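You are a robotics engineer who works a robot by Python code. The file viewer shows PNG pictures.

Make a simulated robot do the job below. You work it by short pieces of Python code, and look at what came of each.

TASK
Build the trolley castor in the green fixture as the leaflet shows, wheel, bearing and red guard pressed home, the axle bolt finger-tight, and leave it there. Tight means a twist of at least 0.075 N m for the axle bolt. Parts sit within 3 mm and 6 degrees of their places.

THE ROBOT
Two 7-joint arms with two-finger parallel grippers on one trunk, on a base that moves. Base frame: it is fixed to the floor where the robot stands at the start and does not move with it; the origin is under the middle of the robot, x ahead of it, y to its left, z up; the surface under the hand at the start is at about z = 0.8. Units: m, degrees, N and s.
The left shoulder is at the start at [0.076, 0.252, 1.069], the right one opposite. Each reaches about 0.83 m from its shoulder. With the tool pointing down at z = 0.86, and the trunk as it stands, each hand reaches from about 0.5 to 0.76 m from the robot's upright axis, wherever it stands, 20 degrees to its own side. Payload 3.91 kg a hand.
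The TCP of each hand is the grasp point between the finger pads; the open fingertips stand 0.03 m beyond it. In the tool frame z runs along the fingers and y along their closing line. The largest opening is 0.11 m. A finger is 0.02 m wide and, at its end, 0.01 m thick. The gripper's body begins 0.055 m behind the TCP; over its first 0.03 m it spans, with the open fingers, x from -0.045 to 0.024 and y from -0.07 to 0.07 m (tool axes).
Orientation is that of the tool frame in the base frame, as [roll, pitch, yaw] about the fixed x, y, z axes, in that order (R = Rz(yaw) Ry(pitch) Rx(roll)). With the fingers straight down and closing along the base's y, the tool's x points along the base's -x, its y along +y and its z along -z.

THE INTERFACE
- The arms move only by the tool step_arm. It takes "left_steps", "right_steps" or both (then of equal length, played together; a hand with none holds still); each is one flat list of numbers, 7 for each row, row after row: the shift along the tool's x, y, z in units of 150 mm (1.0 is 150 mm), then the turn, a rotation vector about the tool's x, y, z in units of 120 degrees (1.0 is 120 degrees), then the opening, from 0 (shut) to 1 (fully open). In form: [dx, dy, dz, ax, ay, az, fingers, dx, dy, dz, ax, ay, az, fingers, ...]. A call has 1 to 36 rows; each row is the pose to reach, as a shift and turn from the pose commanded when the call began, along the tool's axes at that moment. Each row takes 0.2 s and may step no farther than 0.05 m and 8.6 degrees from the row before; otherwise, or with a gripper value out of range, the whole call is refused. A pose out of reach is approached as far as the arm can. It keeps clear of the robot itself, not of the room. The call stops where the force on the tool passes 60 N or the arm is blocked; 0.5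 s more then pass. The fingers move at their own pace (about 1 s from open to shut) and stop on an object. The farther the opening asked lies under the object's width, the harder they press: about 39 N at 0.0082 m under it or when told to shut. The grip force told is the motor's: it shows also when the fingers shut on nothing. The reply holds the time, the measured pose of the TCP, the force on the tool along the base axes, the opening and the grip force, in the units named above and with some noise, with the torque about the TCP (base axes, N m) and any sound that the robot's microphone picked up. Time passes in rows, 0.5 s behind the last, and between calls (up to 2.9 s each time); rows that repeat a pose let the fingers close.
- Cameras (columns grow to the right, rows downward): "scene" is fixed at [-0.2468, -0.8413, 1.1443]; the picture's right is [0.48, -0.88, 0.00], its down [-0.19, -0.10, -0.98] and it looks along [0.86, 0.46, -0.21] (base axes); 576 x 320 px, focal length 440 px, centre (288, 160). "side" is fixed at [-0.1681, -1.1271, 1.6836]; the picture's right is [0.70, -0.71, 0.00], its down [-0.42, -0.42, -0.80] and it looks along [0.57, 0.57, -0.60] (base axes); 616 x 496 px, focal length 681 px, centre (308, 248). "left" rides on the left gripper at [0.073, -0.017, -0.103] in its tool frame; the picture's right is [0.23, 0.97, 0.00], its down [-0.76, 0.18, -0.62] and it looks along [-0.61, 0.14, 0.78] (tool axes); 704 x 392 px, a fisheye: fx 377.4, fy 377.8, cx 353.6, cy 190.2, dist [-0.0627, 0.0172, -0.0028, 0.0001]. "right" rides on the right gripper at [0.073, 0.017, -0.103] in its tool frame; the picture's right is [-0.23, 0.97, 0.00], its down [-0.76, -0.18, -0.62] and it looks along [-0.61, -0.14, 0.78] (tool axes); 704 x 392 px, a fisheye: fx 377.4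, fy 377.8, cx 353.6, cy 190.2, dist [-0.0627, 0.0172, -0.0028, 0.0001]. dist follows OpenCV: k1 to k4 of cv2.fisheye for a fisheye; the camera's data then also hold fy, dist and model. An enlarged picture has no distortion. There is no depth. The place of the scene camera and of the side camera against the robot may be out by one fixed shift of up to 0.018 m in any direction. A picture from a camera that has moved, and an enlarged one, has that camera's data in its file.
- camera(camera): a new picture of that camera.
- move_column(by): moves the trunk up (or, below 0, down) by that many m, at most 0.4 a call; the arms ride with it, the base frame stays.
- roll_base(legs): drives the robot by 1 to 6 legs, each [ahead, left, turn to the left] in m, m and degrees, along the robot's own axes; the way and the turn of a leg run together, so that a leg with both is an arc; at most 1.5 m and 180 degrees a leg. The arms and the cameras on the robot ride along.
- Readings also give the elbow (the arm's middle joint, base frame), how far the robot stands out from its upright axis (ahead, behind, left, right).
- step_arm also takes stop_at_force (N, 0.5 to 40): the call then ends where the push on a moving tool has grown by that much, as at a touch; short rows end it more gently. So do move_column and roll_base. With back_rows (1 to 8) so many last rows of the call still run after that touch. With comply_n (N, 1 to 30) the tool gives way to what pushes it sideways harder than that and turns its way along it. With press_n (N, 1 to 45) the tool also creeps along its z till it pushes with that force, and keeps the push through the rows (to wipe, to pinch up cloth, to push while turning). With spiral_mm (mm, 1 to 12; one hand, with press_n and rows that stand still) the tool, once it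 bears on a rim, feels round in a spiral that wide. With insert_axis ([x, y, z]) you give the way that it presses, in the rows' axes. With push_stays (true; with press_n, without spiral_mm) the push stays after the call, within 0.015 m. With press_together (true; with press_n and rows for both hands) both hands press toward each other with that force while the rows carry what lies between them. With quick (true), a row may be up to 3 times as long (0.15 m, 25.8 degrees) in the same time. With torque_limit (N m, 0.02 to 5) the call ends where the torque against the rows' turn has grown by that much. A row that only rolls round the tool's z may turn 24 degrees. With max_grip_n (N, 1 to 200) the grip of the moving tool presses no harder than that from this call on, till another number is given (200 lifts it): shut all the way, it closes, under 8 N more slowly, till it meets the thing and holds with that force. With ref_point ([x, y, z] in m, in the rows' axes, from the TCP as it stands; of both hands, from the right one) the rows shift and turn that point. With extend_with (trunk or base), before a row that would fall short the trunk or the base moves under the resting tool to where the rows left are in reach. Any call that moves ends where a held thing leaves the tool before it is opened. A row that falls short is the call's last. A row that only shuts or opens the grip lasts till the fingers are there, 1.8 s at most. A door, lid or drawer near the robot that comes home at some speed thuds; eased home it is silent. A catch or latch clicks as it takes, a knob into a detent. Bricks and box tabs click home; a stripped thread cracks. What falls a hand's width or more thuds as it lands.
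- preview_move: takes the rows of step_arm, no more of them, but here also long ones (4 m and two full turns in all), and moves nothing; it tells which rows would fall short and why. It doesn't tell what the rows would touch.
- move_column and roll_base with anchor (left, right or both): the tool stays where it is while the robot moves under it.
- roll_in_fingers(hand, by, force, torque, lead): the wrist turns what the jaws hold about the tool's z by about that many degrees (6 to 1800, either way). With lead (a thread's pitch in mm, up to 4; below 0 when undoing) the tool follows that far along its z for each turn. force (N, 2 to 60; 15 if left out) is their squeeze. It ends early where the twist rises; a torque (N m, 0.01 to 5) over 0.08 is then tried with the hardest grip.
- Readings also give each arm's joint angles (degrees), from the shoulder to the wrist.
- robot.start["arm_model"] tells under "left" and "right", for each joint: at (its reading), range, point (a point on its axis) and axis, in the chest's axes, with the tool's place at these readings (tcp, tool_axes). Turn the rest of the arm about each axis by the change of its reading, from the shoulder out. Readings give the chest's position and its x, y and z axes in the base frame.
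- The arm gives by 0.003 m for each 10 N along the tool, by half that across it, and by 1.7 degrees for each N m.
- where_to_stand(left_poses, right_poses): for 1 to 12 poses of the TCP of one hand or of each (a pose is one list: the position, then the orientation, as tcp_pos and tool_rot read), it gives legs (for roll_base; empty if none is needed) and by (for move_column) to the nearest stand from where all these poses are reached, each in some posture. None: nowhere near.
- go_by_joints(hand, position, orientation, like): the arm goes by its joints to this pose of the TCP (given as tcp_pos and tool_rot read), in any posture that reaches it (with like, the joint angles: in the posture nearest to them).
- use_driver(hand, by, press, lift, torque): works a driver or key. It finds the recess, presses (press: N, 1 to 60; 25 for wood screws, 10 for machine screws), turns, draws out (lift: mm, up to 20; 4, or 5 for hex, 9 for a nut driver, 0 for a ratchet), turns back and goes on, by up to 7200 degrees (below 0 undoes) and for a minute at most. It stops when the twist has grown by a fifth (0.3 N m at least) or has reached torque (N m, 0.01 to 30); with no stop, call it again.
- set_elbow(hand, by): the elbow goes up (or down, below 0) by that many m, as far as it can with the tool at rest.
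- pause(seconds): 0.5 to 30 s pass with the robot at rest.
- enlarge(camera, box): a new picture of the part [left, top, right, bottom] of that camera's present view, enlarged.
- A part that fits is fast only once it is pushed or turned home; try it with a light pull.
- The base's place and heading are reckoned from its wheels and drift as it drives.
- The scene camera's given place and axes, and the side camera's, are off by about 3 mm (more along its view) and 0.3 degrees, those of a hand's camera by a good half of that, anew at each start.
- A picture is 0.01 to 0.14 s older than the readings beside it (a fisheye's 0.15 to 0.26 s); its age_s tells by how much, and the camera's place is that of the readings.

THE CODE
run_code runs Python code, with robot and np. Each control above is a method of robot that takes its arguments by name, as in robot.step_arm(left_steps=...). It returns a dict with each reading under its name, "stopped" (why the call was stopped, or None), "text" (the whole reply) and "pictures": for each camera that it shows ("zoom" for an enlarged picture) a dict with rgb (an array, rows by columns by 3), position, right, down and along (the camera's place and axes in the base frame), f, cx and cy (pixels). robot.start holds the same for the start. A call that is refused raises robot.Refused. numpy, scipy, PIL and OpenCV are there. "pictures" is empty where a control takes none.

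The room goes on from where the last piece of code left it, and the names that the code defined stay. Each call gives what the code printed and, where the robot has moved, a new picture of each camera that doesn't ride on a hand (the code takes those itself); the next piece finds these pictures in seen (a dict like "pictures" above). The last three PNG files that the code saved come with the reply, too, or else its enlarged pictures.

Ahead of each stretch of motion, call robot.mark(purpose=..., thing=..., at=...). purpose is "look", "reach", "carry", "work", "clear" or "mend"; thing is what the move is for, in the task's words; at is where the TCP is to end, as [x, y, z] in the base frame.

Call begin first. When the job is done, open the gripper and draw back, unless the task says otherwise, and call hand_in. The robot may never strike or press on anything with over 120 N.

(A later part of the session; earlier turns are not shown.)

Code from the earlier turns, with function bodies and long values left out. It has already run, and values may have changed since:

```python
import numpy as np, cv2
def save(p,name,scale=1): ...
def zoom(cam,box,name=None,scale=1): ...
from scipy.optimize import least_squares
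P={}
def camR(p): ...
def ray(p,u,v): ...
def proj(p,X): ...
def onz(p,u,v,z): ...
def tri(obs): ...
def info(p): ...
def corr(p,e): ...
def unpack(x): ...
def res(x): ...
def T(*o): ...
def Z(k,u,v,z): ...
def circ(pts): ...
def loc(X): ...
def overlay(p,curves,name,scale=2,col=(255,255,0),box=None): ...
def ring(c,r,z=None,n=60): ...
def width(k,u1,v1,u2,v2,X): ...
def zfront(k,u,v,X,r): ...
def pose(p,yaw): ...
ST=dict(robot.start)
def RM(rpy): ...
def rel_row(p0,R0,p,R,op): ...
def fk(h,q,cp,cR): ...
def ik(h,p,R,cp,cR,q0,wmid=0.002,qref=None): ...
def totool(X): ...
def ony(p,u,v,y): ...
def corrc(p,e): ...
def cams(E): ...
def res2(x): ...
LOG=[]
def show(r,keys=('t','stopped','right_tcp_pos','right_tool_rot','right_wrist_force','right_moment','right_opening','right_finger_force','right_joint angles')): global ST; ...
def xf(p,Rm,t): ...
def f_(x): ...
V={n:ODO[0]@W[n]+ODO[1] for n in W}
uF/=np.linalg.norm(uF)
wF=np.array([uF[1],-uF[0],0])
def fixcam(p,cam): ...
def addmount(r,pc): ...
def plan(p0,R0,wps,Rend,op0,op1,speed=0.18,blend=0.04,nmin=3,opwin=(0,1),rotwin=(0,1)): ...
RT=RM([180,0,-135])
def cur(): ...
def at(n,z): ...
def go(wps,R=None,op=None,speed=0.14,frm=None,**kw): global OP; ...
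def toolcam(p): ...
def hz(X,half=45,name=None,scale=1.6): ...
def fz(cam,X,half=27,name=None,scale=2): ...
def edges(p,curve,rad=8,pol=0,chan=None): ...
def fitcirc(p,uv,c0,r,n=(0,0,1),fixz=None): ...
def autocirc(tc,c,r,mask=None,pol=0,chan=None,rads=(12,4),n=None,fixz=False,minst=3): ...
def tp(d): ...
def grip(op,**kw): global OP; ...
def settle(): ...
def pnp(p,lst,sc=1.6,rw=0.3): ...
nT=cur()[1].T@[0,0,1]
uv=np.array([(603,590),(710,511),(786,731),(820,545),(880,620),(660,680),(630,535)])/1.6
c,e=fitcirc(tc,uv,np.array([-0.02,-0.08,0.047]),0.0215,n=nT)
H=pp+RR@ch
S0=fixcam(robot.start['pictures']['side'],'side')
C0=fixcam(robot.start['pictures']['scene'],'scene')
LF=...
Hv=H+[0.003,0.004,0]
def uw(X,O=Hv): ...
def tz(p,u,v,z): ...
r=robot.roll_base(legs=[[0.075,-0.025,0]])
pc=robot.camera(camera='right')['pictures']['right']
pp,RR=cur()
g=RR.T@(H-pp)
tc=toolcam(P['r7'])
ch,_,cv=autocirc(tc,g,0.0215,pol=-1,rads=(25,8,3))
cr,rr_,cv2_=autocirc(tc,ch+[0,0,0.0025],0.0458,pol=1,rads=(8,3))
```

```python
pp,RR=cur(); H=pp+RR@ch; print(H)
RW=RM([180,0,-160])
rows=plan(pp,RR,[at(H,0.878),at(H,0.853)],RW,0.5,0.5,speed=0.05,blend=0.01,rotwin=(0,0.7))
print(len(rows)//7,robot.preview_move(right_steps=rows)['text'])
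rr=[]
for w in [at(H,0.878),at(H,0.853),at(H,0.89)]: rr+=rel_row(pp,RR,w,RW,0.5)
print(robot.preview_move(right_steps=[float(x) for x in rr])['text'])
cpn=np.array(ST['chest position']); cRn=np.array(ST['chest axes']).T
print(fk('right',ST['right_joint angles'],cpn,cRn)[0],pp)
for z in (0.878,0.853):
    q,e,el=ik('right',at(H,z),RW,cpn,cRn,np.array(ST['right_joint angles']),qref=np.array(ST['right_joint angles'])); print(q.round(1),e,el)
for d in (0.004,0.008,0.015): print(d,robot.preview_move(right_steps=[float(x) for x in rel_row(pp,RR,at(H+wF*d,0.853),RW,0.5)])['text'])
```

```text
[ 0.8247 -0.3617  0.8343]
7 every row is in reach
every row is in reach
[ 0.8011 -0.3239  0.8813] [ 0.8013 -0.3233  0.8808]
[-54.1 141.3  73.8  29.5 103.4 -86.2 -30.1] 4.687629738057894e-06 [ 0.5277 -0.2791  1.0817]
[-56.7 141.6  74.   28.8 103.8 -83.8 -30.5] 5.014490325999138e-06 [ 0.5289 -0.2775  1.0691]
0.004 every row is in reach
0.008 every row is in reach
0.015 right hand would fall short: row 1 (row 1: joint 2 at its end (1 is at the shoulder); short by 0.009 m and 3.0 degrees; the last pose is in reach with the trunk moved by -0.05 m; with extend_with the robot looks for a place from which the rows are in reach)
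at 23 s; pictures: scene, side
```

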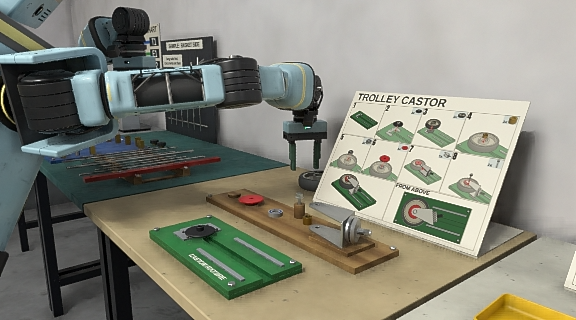

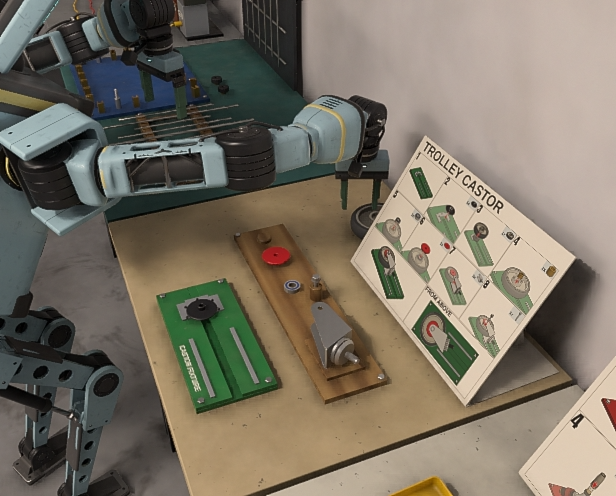

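```python
go([at(H,0.879),at(H,0.870)],RW,speed=0.045,blend=0.01,rotwin=(0,0.7))
settle()
P['r8']=zoom('right',[215,0,495,230])
tc=toolcam(P['r8'])
ch,_,cv=autocirc(tc,[0,0,0.036],0.0215,pol=-1,rads=(16,6,3))
cr,rr_,cv2_=autocirc(tc,ch+[0,0,0.0025],0.0458,pol=1,rads=(8,3))
overlay(tc,[cv,cv2_],'b.png',1.6)
```

```text
t: 24.7 | right_tcp_pos: [0.8247, -0.3624, 0.8698] | right_tool_rot: [-180.0, -0.1, -159.9] | right_wrist_force: [-0.8, 0.1, 0.4] | right_moment: [0.01, -0.05, 0.04] | right_opening: 0.0548 | right_finger_force: 0.1 | right_joint angles: [-54.7, 141.7, 72.8, 28.7, 104.5, -85.4, -30.7] | right_elbow: [0.5284, -0.2761, 1.0788] | right joints allow a turn about the tool's z of: [200.0, -140.0] | robot x, y, heading: [0.1737, 0.1561, -0.1] | chest position: [0.2329, 0.1585, 1.0808] | stops so far: 1
t: 25.2 | right_tcp_pos: [0.8246, -0.3625, 0.8697] | right_tool_rot: [-180.0, -0.1, -159.9] | right_wrist_force: [0.1, -0.4, 0.6] | right_mean force: [0.19, -0.02, 0.09] | right_moment: [-0.03, -0.04, -0.02] | right_opening: 0.0548 | right_finger_force: 0.0 | right_joint angles: [-54.7, 141.6, 72.8, 28.8, 104.5, -85.3, -30.7] | right_elbow: [0.5279, -0.2781, 1.0773] | robot x, y, heading: [0.1737, 0.1561, -0.1] | chest position: [0.2329, 0.1585, 1.0808] | stops so far: 1
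circle [ 0.28  0.04 35.7 ] r 21.5 n 120 inl 120 med 0.042
circle [ 0.49  0.06 38.22] r 45.8 n 98 inl 98 med 0.008
at 25 s; pictures: scene, side, b.png
```

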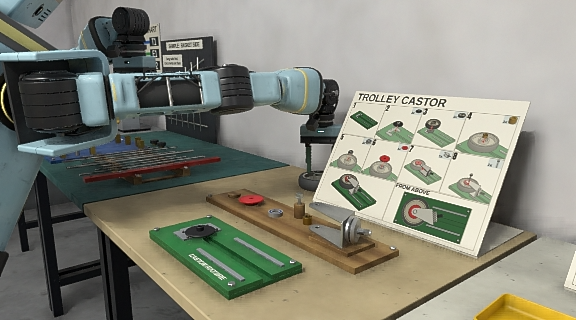

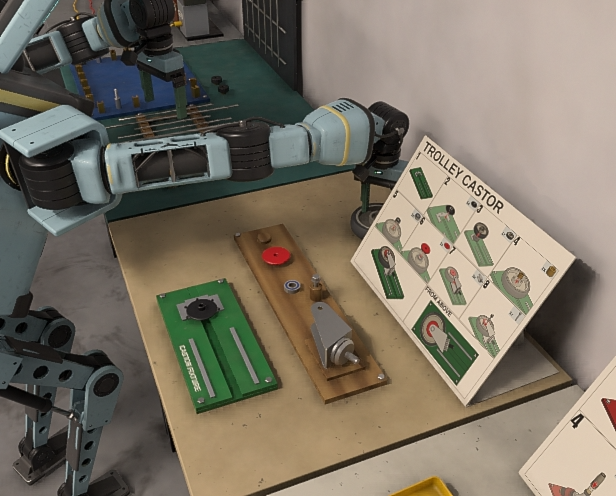

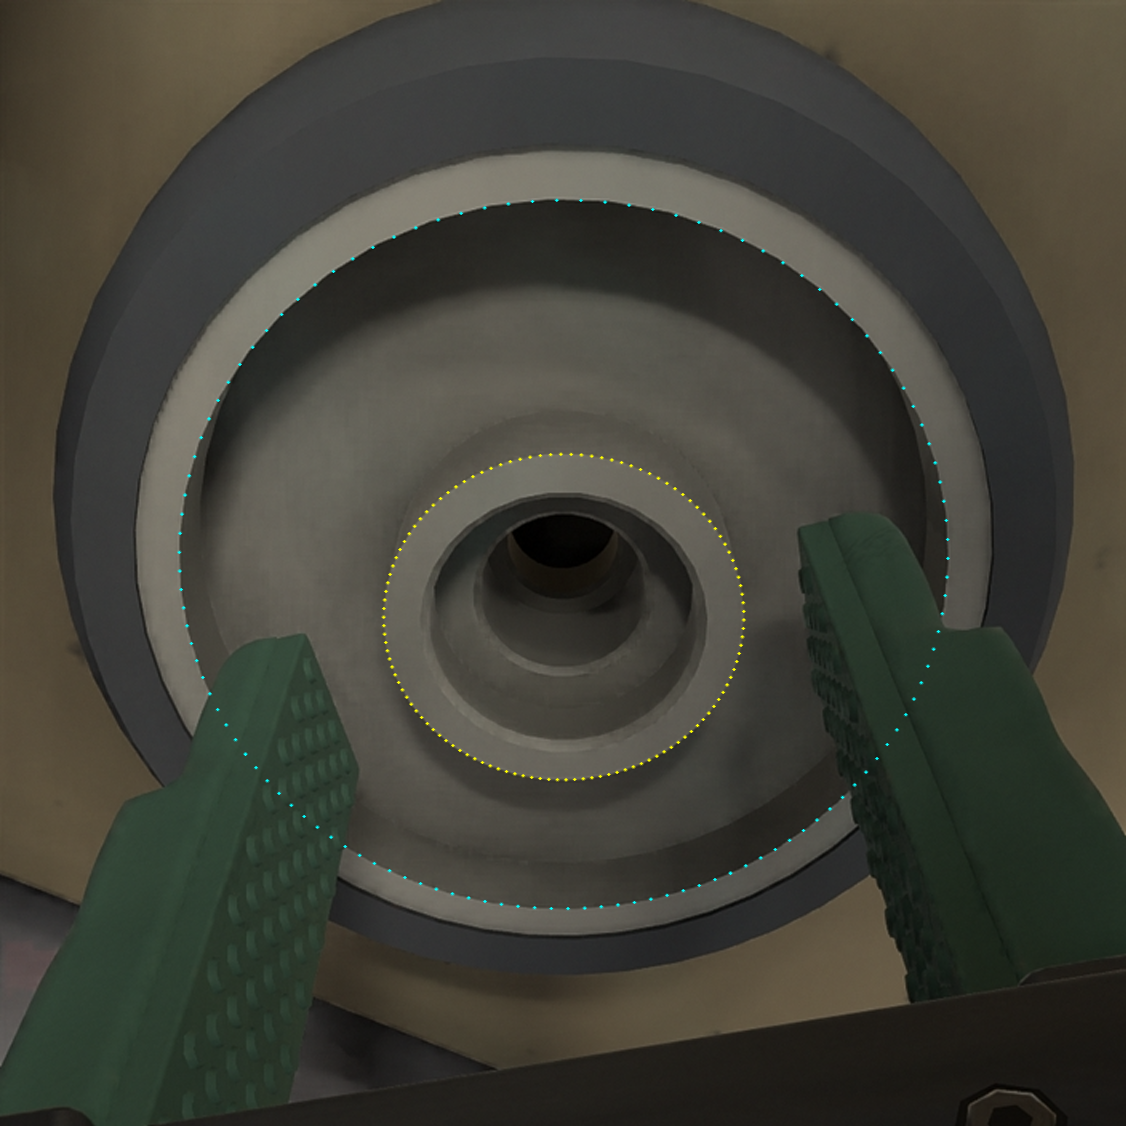

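```python
go([tp([0.4,0,18.6])],speed=0.03)
r=grip(0,max_grip_n=200)
if 0.039<r['right_opening']<0.045:
    robot.mark(purpose='carry',thing='wheel',at=[0.367,-0.3155,0.874])
    pp,RR=cur()
    go([at(pp,0.915)-wF*0.006,at(pp,0.92)-wF*0.12+uF*0.005],speed=0.11,blend=0.035)
    pc=robot.camera(camera='right')['pictures']['right']; save(pc,'a.png',1.6)
    pp,RR=cur()
    P['c9']=fz('scene',pp-[0,0,0.035],22,'b.png')
```

```text
t: 26.2 | right_tcp_pos: [0.8247, -0.3617, 0.8504] | right_tool_rot: [-180.0, -0.1, -159.9] | right_wrist_force: [-0.4, 0.5, 0.0] | right_moment: [0.0, -0.01, -0.02] | right_opening: 0.0548 | right_finger_force: 0.2 | right_joint angles: [-56.6, 141.8, 72.9, 28.5, 104.9, -83.6, -30.9] | right_elbow: [0.5312, -0.2779, 1.0668] | right joints allow a turn about the tool's z of: [200.0, -140.0] | robot x, y, heading: [0.1737, 0.1561, -0.1] | chest position: [0.233, 0.1586, 1.0808] | stops so far: 1
t: 27.3 | right_tcp_pos: [0.8246, -0.362, 0.8505] | right_tool_rot: [-180.0, -0.1, -159.9] | right_wrist_force: [0.0, -0.6, -0.4] | right_mean force: [0.33, 0.03, -0.01] | right_moment: [0.01, 0.03, -0.07] | right_opening: 0.0418 | right_finger_force: 38.9 | right_joint angles: [-56.6, 141.8, 72.9, 28.4, 104.9, -83.6, -30.9] | right_elbow: [0.5312, -0.2779, 1.0668] | right joints allow a turn about the tool's z of: [200.0, -140.0] | robot x, y, heading: [0.1737, 0.1561, -0.1] | chest position: [0.2329, 0.1585, 1.0808] | stops so far: 1
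t: 29.4 | right_tcp_pos: [0.7146, -0.3105, 0.9204] | right_tool_rot: [179.9, -0.1, -159.9] | right_wrist_force: [0.1, -0.6, -2.1] | right_moment: [-0.01, 0.0, 0.01] | right_opening: 0.0418 | right_finger_force: 39.3 | right_joint angles: [-39.6, 115.9, 71.1, 84.0, 98.2, -88.8, -1.7] | right_elbow: [0.4167, -0.3812, 1.1161] | right joints allow a turn about the tool's z of: [170.0, -170.0] | robot x, y, heading: [0.1737, 0.1561, -0.1] | chest position: [0.2331, 0.1588, 1.0799] | stops so far: 1
at 29 s; pictures: scene, side, a.png, b.png
```

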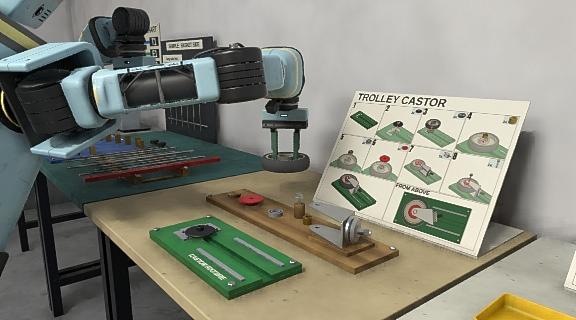

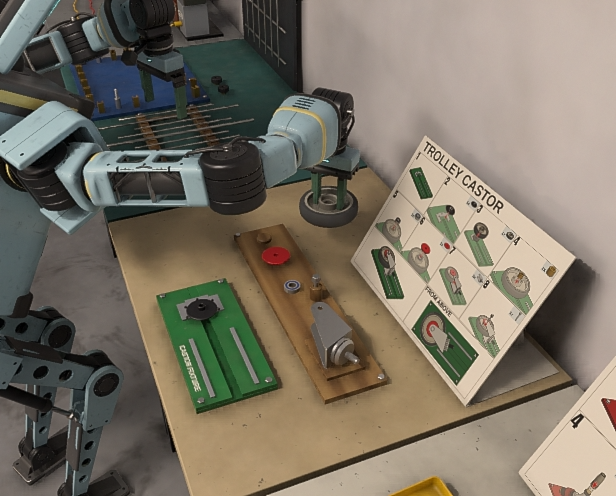

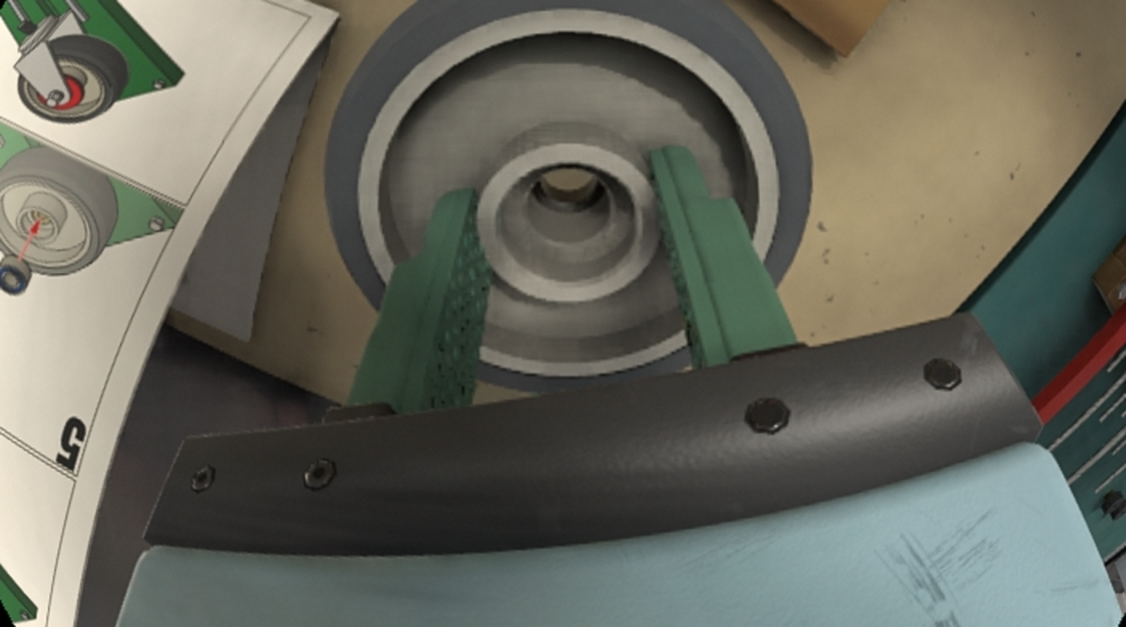

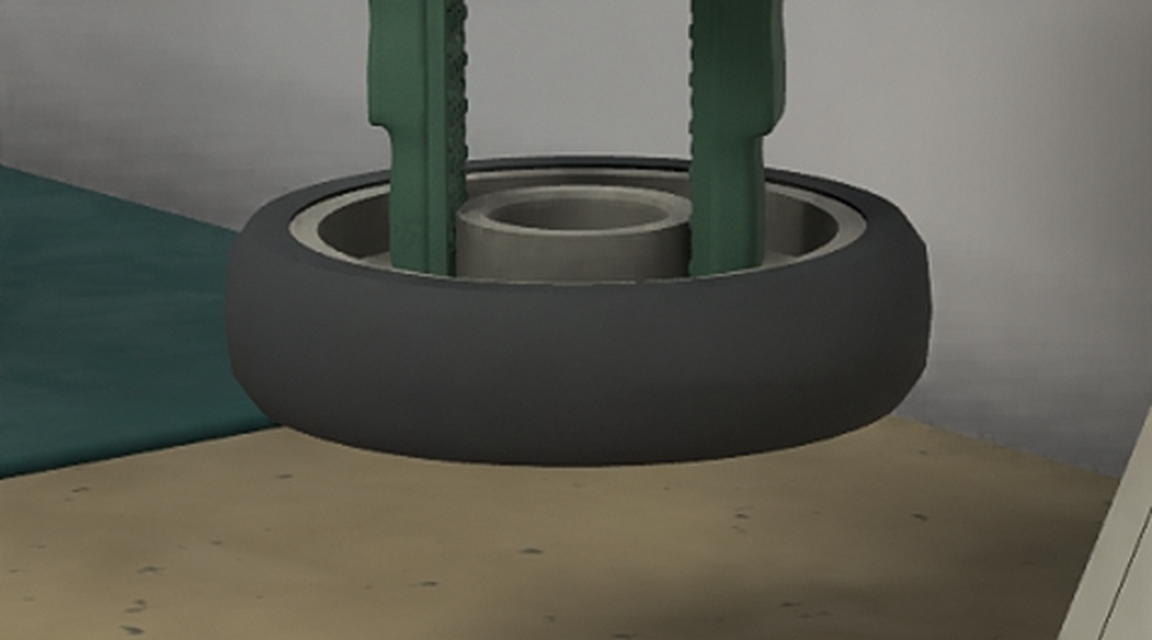

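```python
r=robot.roll_base(legs=[[-0.072,0.01,0]]); show(r)
pp,RR=cur()
OFF=np.array([-0.003,-0.0045,0])
wps=[at('C',0.922)+OFF,at('C',0.889)+OFF]
pv=robot.preview_move(right_steps=plan(pp,RR,wps,RT,0,0,speed=0.12,blend=0.03))['text']; print(pv)
if pv.startswith('every') and r['stopped'] is None:
    go(wps,RT,speed=0.12,blend=0.03)
    settle()
    P['c10']=fz('scene',at('C',0.845),36,'a.png')
    P['s10']=fz('side',at('C',0.845),44,'b.png')
    P['r10']=zoom('right',[120,0,590,230],'c.png',1.6)
    P['r10b']=zoom('right',[215,0,495,230])
```

```text
t: 31.0 | right_tcp_pos: [0.6451, -0.3012, 0.9197] | right_tool_rot: [179.9, -0.1, -159.9] | right_wrist_force: [-0.5, -0.2, -3.1] | right_moment: [-0.01, -0.01, -0.03] | right_opening: 0.0418 | right_finger_force: 38.5 | right_joint angles: [-39.7, 115.8, 71.1, 84.0, 98.2, -88.8, -1.7] | right_elbow: [0.343, -0.3712, 1.1128] | robot x, y, heading: [0.1041, 0.1674, 0.2] | chest position: [0.1607, 0.1684, 1.0791] | stops so far: 1
every row is in reach
t: 33.8 | right_tcp_pos: [0.3645, -0.3153, 0.8889] | right_tool_rot: [180.0, -0.2, -135.2] | right_wrist_force: [0.8, -0.1, -2.7] | right_moment: [0.02, 0.02, 0.03] | right_opening: 0.0418 | right_finger_force: 39.7 | right_joint angles: [-31.4, 64.3, 73.6, 135.6, 87.7, -103.8, -23.4] | right_elbow: [0.0747, -0.3957, 1.0075] | right joints allow a turn about the tool's z of: [190.0, -140.0] | robot x, y, heading: [0.1039, 0.1675, 0.2] | chest position: [0.1604, 0.1688, 1.0788] | stops so far: 1
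t: 34.3 | right_tcp_pos: [0.3647, -0.3155, 0.889] | right_tool_rot: [180.0, -0.2, -135.3] | right_wrist_force: [-0.1, 0.4, -2.1] | right_mean force: [-0.13, 0.33, -2.75] | right_moment: [0.01, 0.0, 0.03] | right_opening: 0.0418 | right_finger_force: 39.3 | right_joint angles: [-31.4, 64.3, 73.6, 135.6, 87.7, -103.9, -23.4] | right_elbow: [0.0747, -0.3957, 1.0075] | robot x, y, heading: [0.1038, 0.1675, 0.2] | chest position: [0.1604, 0.1688, 1.0788] | stops so far: 1
at 34 s; pictures: scene, side, a.png, b.png, c.png
```

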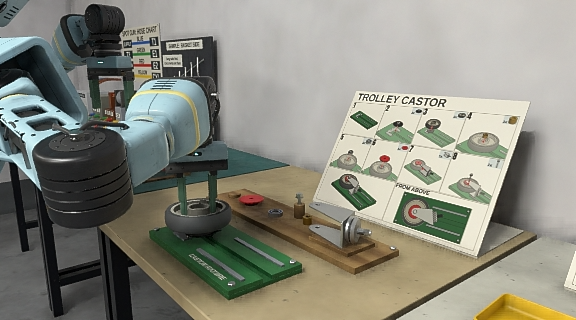

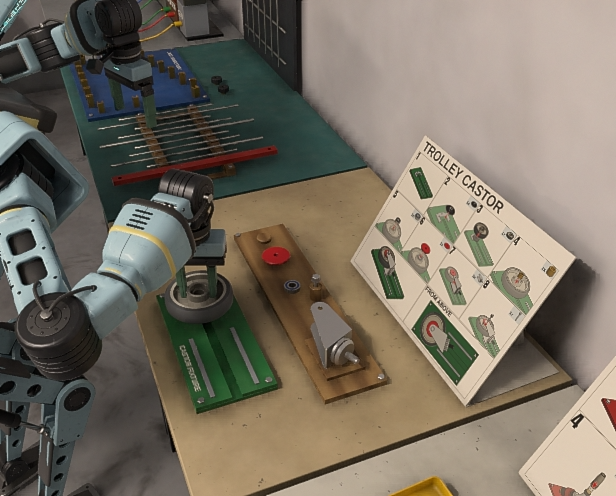

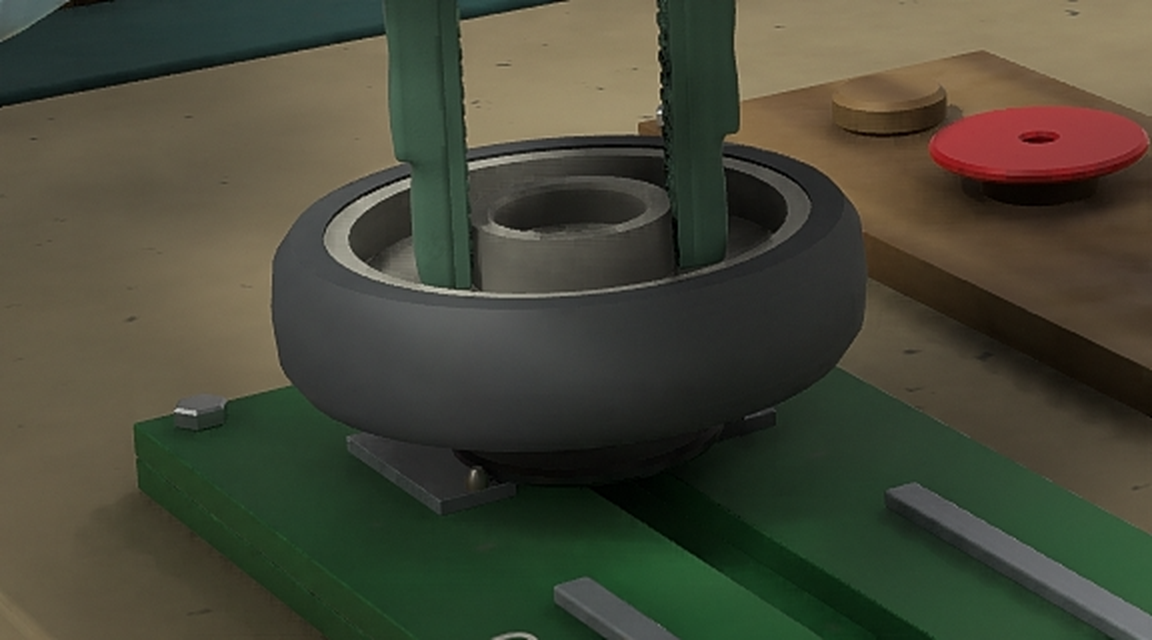

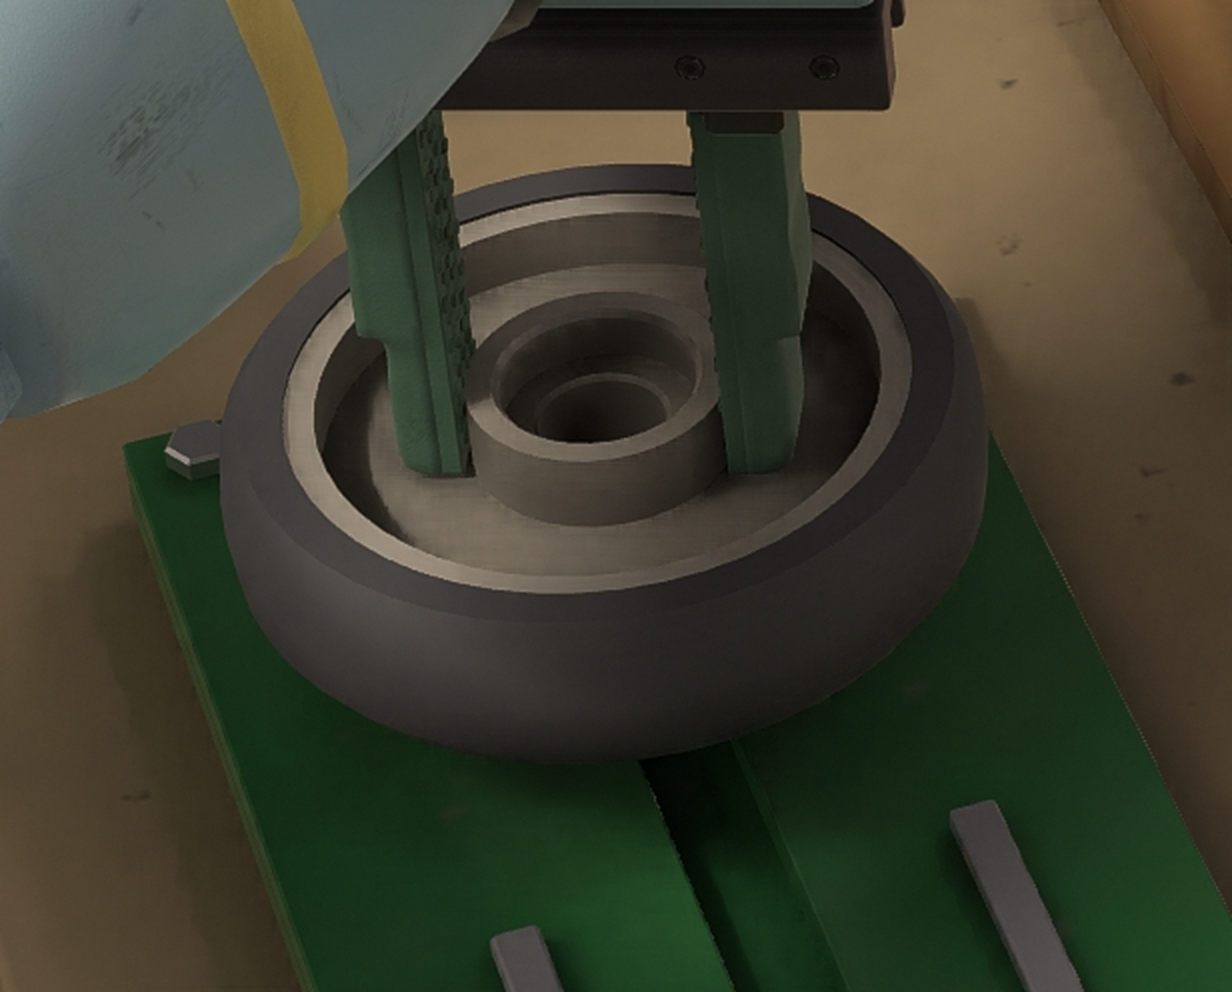

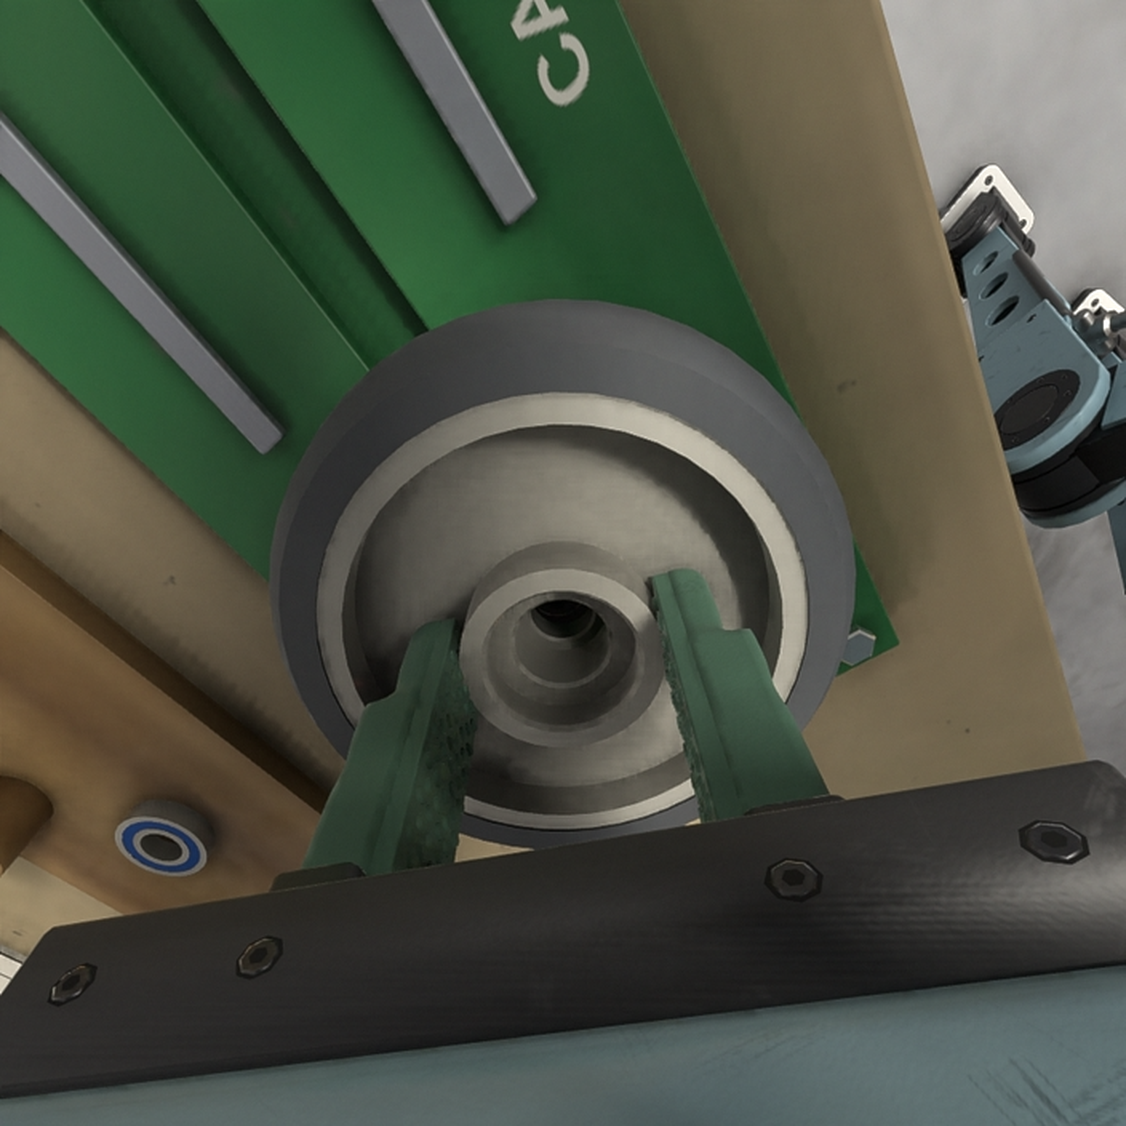

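```python
def multicirc(views,c,r,pol=0,chan=None,rads=(10,4,2.5),freer=False,minst=4,masks=None,tilt=False):
    c=np.array(c,float); n=np.array([0,0,1.]); a=np.linspace(0,2*np.pi,120,endpoint=False)
    def curve(c,r,n):
        e1=np.cross([0,1,0],n); e1/=np.linalg.norm(e1); e2=np.cross(n,e1); return c+r*(np.cos(a)[:,None]*e1+np.sin(a)[:,None]*e2)
    for rad in rads:
        cv=curve(c,r,n); D=[]
        for i,p in enumerate(views):
            uv,st=edges(p,cv,rad,pol,chan); ok=st>minst
            if masks and masks[i]: ok&=masks[i](np.degrees(a))
            u0=proj(p,cv); tg=np.roll(u0,-1,0)-np.roll(u0,1,0); nn=np.stack([tg[:,1],-tg[:,0]],1); nn/=np.linalg.norm(nn,axis=1)[:,None]
            D.append((p,uv,ok,nn))
        def un(x):
            nn=np.r_[x[4:6],1] if tilt else np.array([0,0,1.]); return x[:3],(x[3] if freer else r),nn/np.linalg.norm(nn)
        f=lambda x:np.concatenate([((proj(p,curve(*un(x)))-uv)*nn).sum(1)[ok] for p,uv,ok,nn in D])
        s=least_squares(f,np.r_[c,r,n[:2]],loss='cauchy',f_scale=0.5,x_scale=[.001]*4+[.02]*2)
        c,r,n=un(s.x)
    print('mc',c.round(5),'r',round(r*1000,2),'tilt',np.degrees(n[:2]).round(2),'n',[int(d[2].sum()) for d in D],'inl',(abs(s.fun)<0.7).sum(),'med',np.median(abs(s.fun)).round(2))
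    return c,r,curve(c,r,n)
v6=[fixcam(P['c6'],'scene'),fixcam(P['s6'],'side')]
b0=tri([(v6[0],586/2,268/2),(v6[1],625/2,447/2)]); print('boss',b0)
BOSS=b0[0]
v10=[fixcam(P['c10'],'scene'),fixcam(P['s10'],'side')]
h0=tri([(v10[0],570/2,207/2),(v10[1],597/2,376/2)]); print('hub',h0)
hc,_,cv=multicirc(v10,h0[0],0.0215,pol=-1,rads=(4,2.5))
rc,_,cv2_=multicirc(v10,hc-[0,0,0.0028],0.0458,pol=1,rads=(4,2.5),tilt=True,freer=True)
overlay(v10[1],[cv,cv2_],'a.png'); overlay(v10[0],[cv,cv2_],'b.png')
for n,a,b in [('rLo',(555,588),(490,935)),('rLi',(586,577),(538,927)),('rRi',(885,491),(950,808)),('rRo',(917,483),(997,801))]:
    V[n]=tri([(v10[0],a[0]/2,a[1]/2),(v10[1],b[0]/2,b[1]/2)])[0]; print(n,uw(V[n],V['C']),V[n])
t_,R_=pnp(P['r10'],[('cFL',899,642),('bFL',857,646),('bearing',161,846),('rLo',537,198),('rLi',506,225),('rRi',285,435),('rRo',262,455)])
tc=toolcam(P['r10b'])
cr,rr_,cv2_=autocirc(tc,[0,0,0.0195],0.0458,pol=1,rads=(10,3))
print('rim by hand cam',t_+R_@cr,'tool z',R_[:,2])
```

```text
boss (array([ 0.3705, -0.3107,  0.8324]), [np.float64(0.00020857435887157696), np.float64(0.00020857435887156614)])
hub (array([ 0.3683, -0.3106,  0.8729]), [np.float64(4.9606574547296816e-05), np.float64(4.960657454700437e-05)])
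mc [ 0.3685 -0.3102  0.8728] r 21.5 tilt [0. 0.] n [80, 58] inl 119 med 0.02
mc [ 0.3685 -0.3103  0.8698] r 45.9 tilt [0.1  0.12] n [108, 92] inl 197 med 0.03
rLo [-0.065 -0.041  0.819] [ 0.3067 -0.3543  0.8192]
rLi [-0.066 -0.034  0.82 ] [ 0.3129 -0.3577  0.8195]
rRi [-0.065  0.035  0.82 ] [ 0.3769 -0.3841  0.8196]
rRo [-0.066  0.042  0.82 ] [ 0.3832 -0.3881  0.8197]
pnp tcp [ 0.3688 -0.3098  0.89  ] d [4.09 5.75 1.04] rot [-0.16  0.01 -0.01] res [ 0.4 -0.6 -0.2 -0.2  0.1 -0.1  0.2  2.5  0.8 -0.5 -0.4  1.7 -1.  -1.6]
circle [ 0.24  0.04 19.65] r 45.8 n 93 inl 93 med 0.033
rim by hand cam [ 0.3685 -0.31    0.8704] tool z [-0.0026 -0.0053 -1.    ]
at 34 s; pictures: a.png, b.png
```

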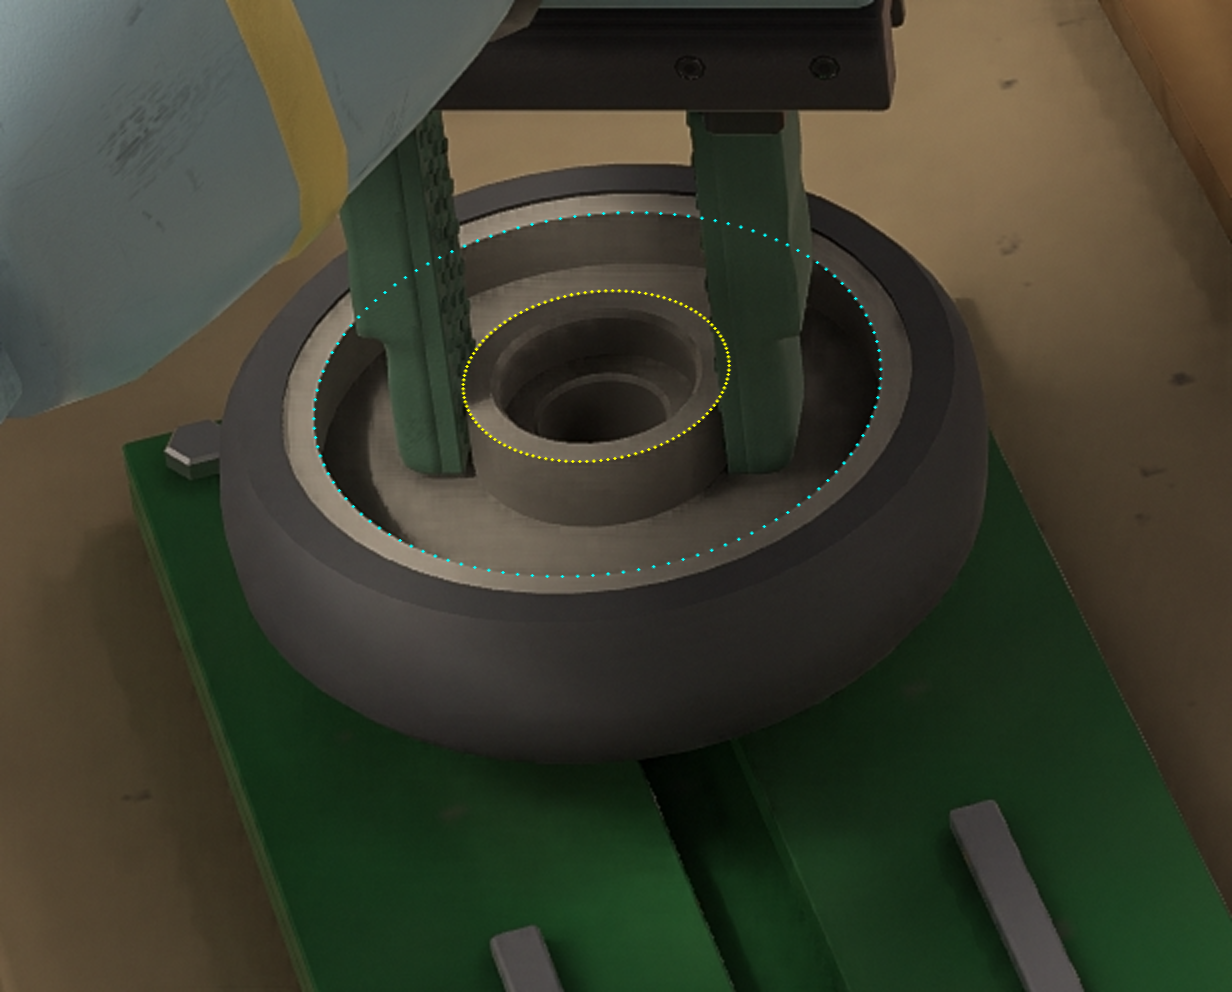

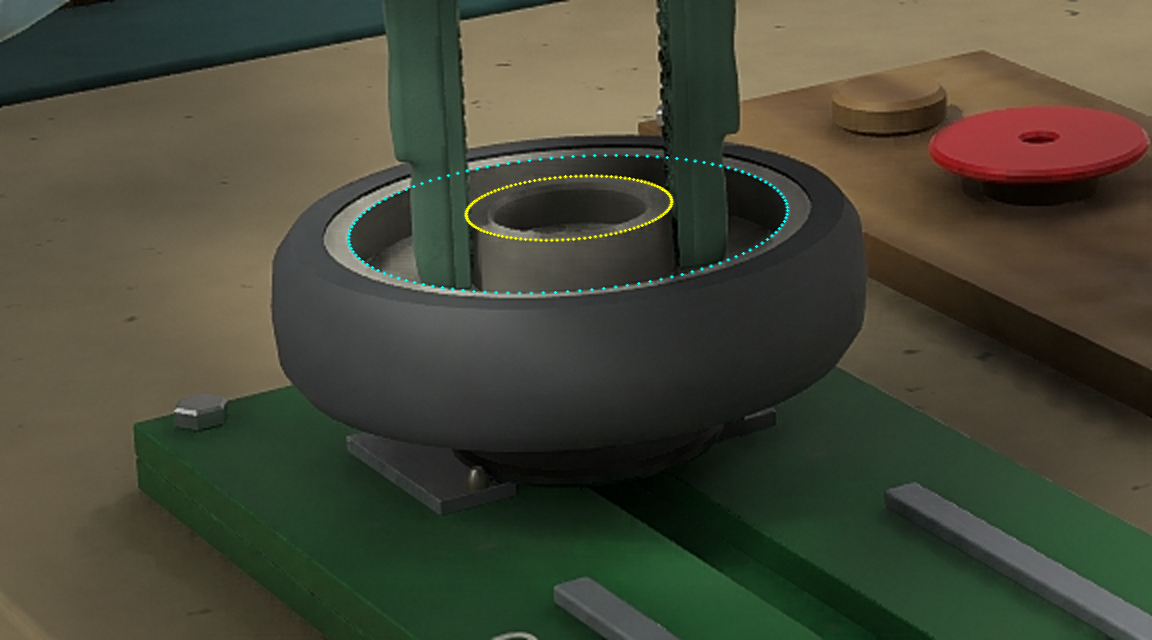

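```python
pp,RR=cur()
g=pp+[0.0019,-0.0004,-0.0155]
go([g+[0,0,0.0125],g],speed=0.011,blend=0.002,stop_at_force=8)
def wheelpos(z0,name=None):
    vs=[fixcam(fz('scene',at('C',0.845),36),'scene'),fixcam(fz('side',at('C',0.845),44),'side')]
    rc,_,cv=multicirc(vs,np.r_[BOSS[:2],z0-0.003],0.0459,pol=1,rads=(7,4,2.5),tilt=True)
    if name: overlay(vs[0],[cv],name)
    print('hub top',rc[2]+0.003); return rc
wheelpos(ST['right_tcp_pos'][2]-0.0162,'a.png')
```

```text
t: 36.3 | right_tcp_pos: [0.3672, -0.3162, 0.8748] | right_tool_rot: [-180.0, -0.2, -134.9] | right_wrist_force: [0.5, 0.2, 2.4] | right_moment: [0.01, 0.06, 0.0] | right_opening: 0.0418 | right_finger_force: 39.1 | right_joint angles: [-31.9, 64.1, 71.1, 135.2, 85.6, -101.4, -24.4] | right_elbow: [0.0742, -0.3966, 1.01] | right joints allow a turn about the tool's z of: [190.0, -140.0] | robot x, y, heading: [0.1038, 0.1675, 0.2] | chest position: [0.1603, 0.1691, 1.0789] | stops so far: 1
mc [ 0.3707 -0.3109  0.8559] r 45.9 tilt [-0.03  0.05] n [108, 88] inl 194 med 0.01
hub top 0.8589522911157622
at 36 s; pictures: scene, side, a.png
```

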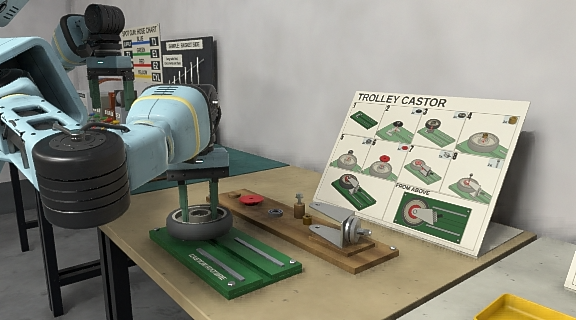

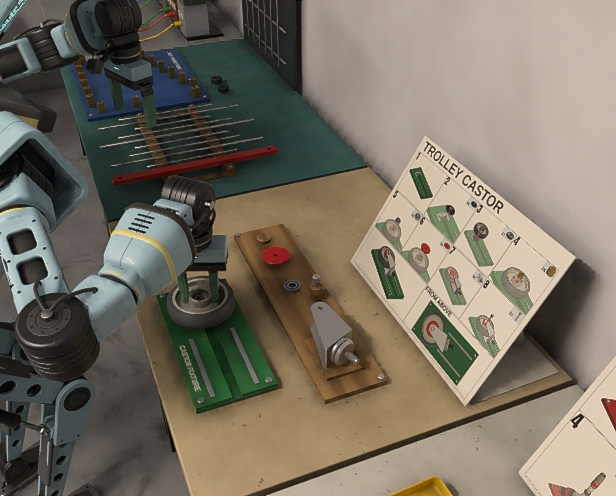

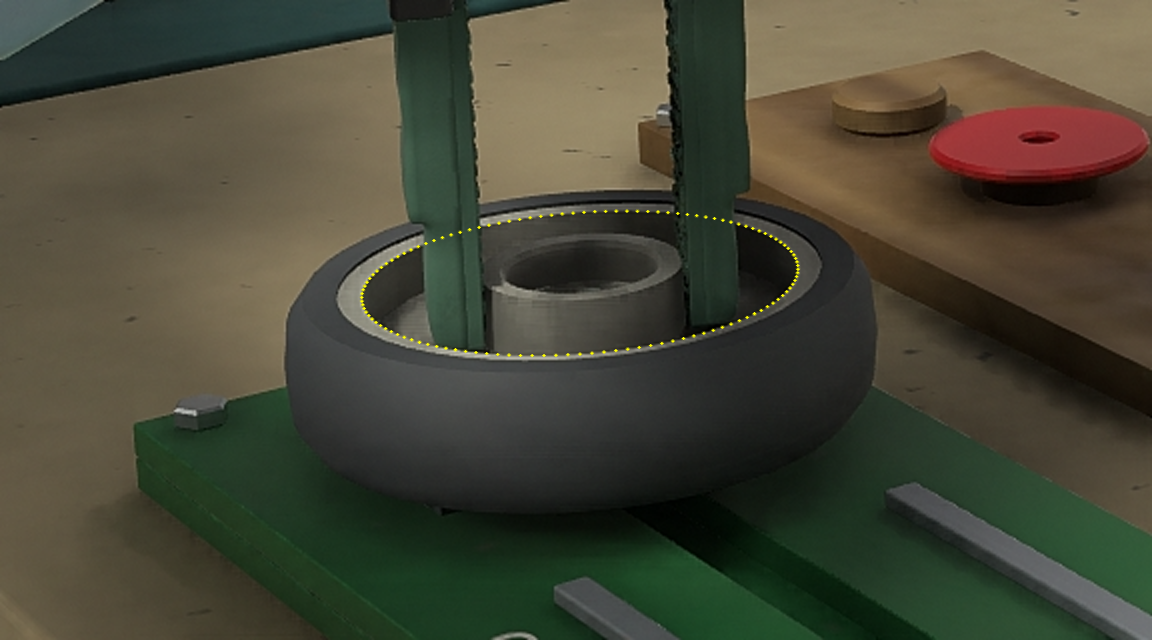

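```python
robot.mark(purpose='work',thing='wheel',at=[0.367,-0.316,0.873])
r=robot.step_arm(right_steps=[0,0,0,0,0,0,0]*8,press_n=40); show(r)
wheelpos(0.8585,'a.png')
```

```text
t: 38.0 | right_tcp_pos: [0.3667, -0.3164, 0.8727] | right_tool_rot: [-179.7, -0.1, -134.5] | right_wrist_force: [-2.7, -4.2, 39.1] | right_mean force: [-2.0, -2.78, 30.01] | right_moment: [0.2, 0.26, 0.12] | right_opening: 0.0417 | right_finger_force: 38.6 | right_joint angles: [-31.9, 64.2, 70.4, 135.0, 85.0, -100.9, -24.9] | right_elbow: [0.0742, -0.3966, 1.01] | right joints allow a turn about the tool's z of: [200.0, -140.0] | robot x, y, heading: [0.1038, 0.1675, 0.2] | chest position: [0.1581, 0.1705, 1.0803] | heard: snap | stops so far: 1
mc [ 0.3707 -0.3104  0.8549] r 45.9 tilt [-0.11  0.13] n [109, 88] inl 194 med 0.01
hub top 0.8578948254546112
at 38 s; pictures: scene, side, a.png
```

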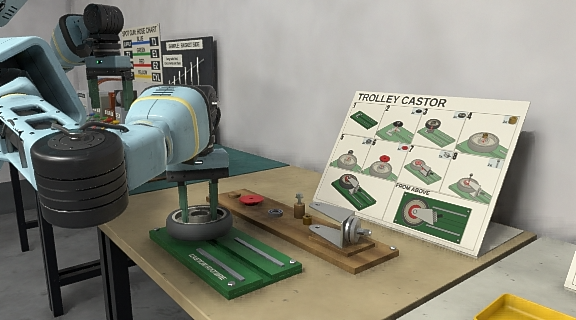

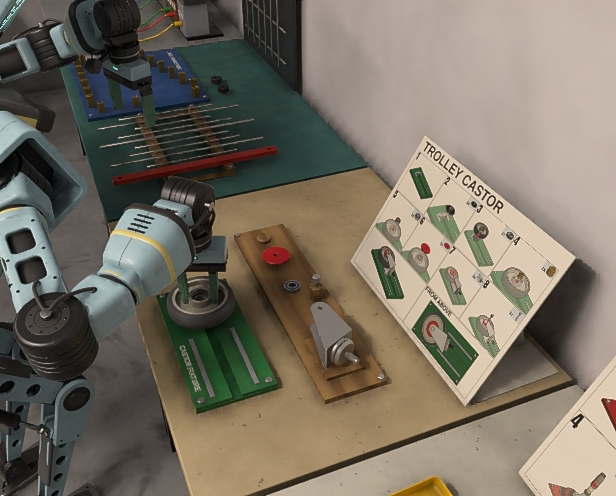

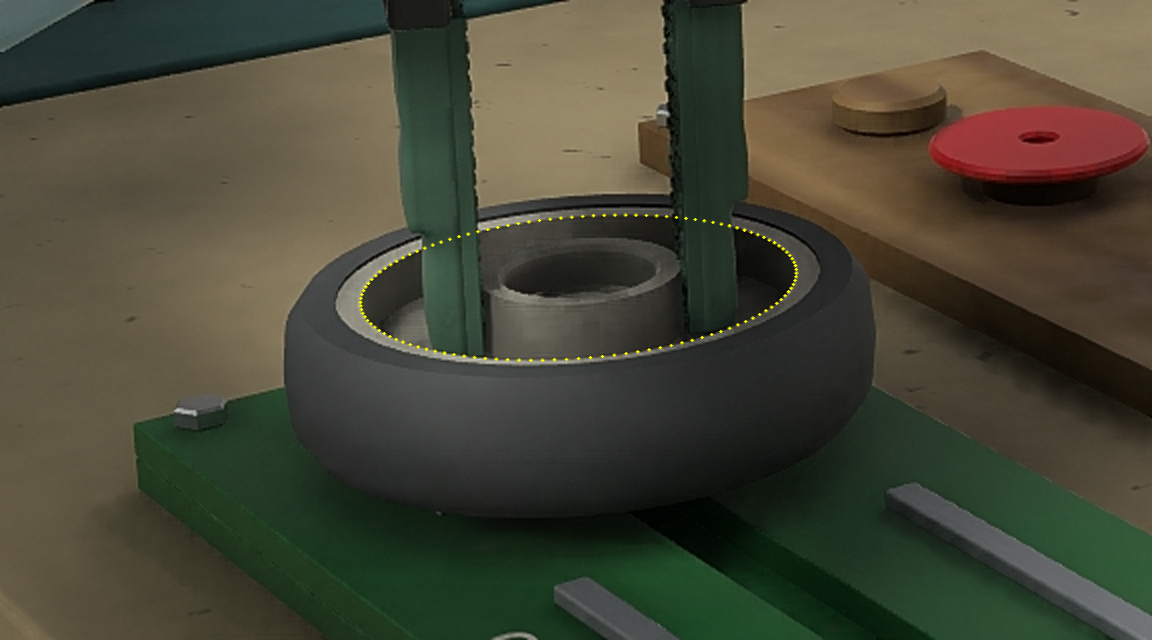

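```python
OFF=np.array([-0.004,-0.005,0])
robot.mark(purpose='clear',thing='wheel',at=[0.367,-0.316,0.925])
grip(0.051)
pp,RR=cur()
robot.mark(purpose='reach',thing='spacer',at=[float(x) for x in at('spacer',0.853)+OFF])
go([at(pp,0.93),at('spacer',0.93)+OFF,at('spacer',0.868)+OFF],RT,0.030,speed=0.12,blend=0.028,opwin=(0.35,0.7))
settle()
print(wheelpos(0.858))
P['r11']=zoom('right',[285,50,425,190])
tc=toolcam(P['r11'])
cs,_,cv=autocirc(tc,[0,0,0.0405],0.0097,rads=(30,10,4))
overlay(tc,[cv],'a.png',1.6)
P['c11']=fz('scene',at('spacer',0.835),20,'b.png')
```

```text
t: 39.5 | right_tcp_pos: [0.3657, -0.3163, 0.8743] | right_tool_rot: [179.9, -0.1, -134.5] | right_wrist_force: [-0.7, -0.3, 0.1] | right_mean force: [-0.01, 0.2, -1.09] | right_moment: [0.03, 0.0, -0.01] | right_opening: 0.0503 | right_finger_force: 0.1 | right_joint angles: [-31.6, 64.0, 70.6, 135.1, 85.3, -101.4, -24.8] | right_elbow: [0.0755, -0.3976, 1.0059] | right joints allow a turn about the tool's z of: [190.0, -140.0] | robot x, y, heading: [0.1038, 0.1675, 0.2] | chest position: [0.1588, 0.169, 1.0801] | stops so far: 1
t: 42.6 | right_tcp_pos: [0.5202, -0.4678, 0.8519] | right_tool_rot: [-179.9, -0.1, -135.4] | right_wrist_force: [0.4, 0.0, -1.0] | right_moment: [0.01, -0.01, 0.0] | right_opening: 0.0303 | right_finger_force: 0.0 | right_joint angles: [-33.1, 92.0, 59.4, 83.9, 91.3, -84.6, -48.9] | right_elbow: [0.2199, -0.4144, 1.0694] | right joints allow a turn about the tool's z of: [220.0, -120.0] | robot x, y, heading: [0.1039, 0.1675, 0.2] | chest position: [0.1588, 0.169, 1.08] | stops so far: 1
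t: 43.1 | right_tcp_pos: [0.5202, -0.4678, 0.8521] | right_tool_rot: [-179.8, -0.1, -135.4] | right_wrist_force: [0.1, -0.3, -1.5] | right_mean force: [-0.18, -0.12, 0.16] | right_moment: [-0.02, 0.01, -0.01] | right_opening: 0.0303 | right_finger_force: 0.1 | right_joint angles: [-33.1, 91.9, 59.5, 83.9, 91.3, -84.6, -48.9] | right_elbow: [0.2199, -0.4144, 1.0694] | robot x, y, heading: [0.1039, 0.1675, 0.2] | chest position: [0.1588, 0.169, 1.08] | stops so far: 1
mc [ 0.3705 -0.3112  0.855 ] r 45.9 tilt [-0.03  0.03] n [120, 102] inl 218 med 0.01
hub top 0.8579993947250243
[ 0.3705 -0.3112  0.855 ]
circle [ 0.13 -0.35 37.44] r 9.7 n 79 inl 72 med 0.025
at 43 s; pictures: scene, side, a.png, b.png
```

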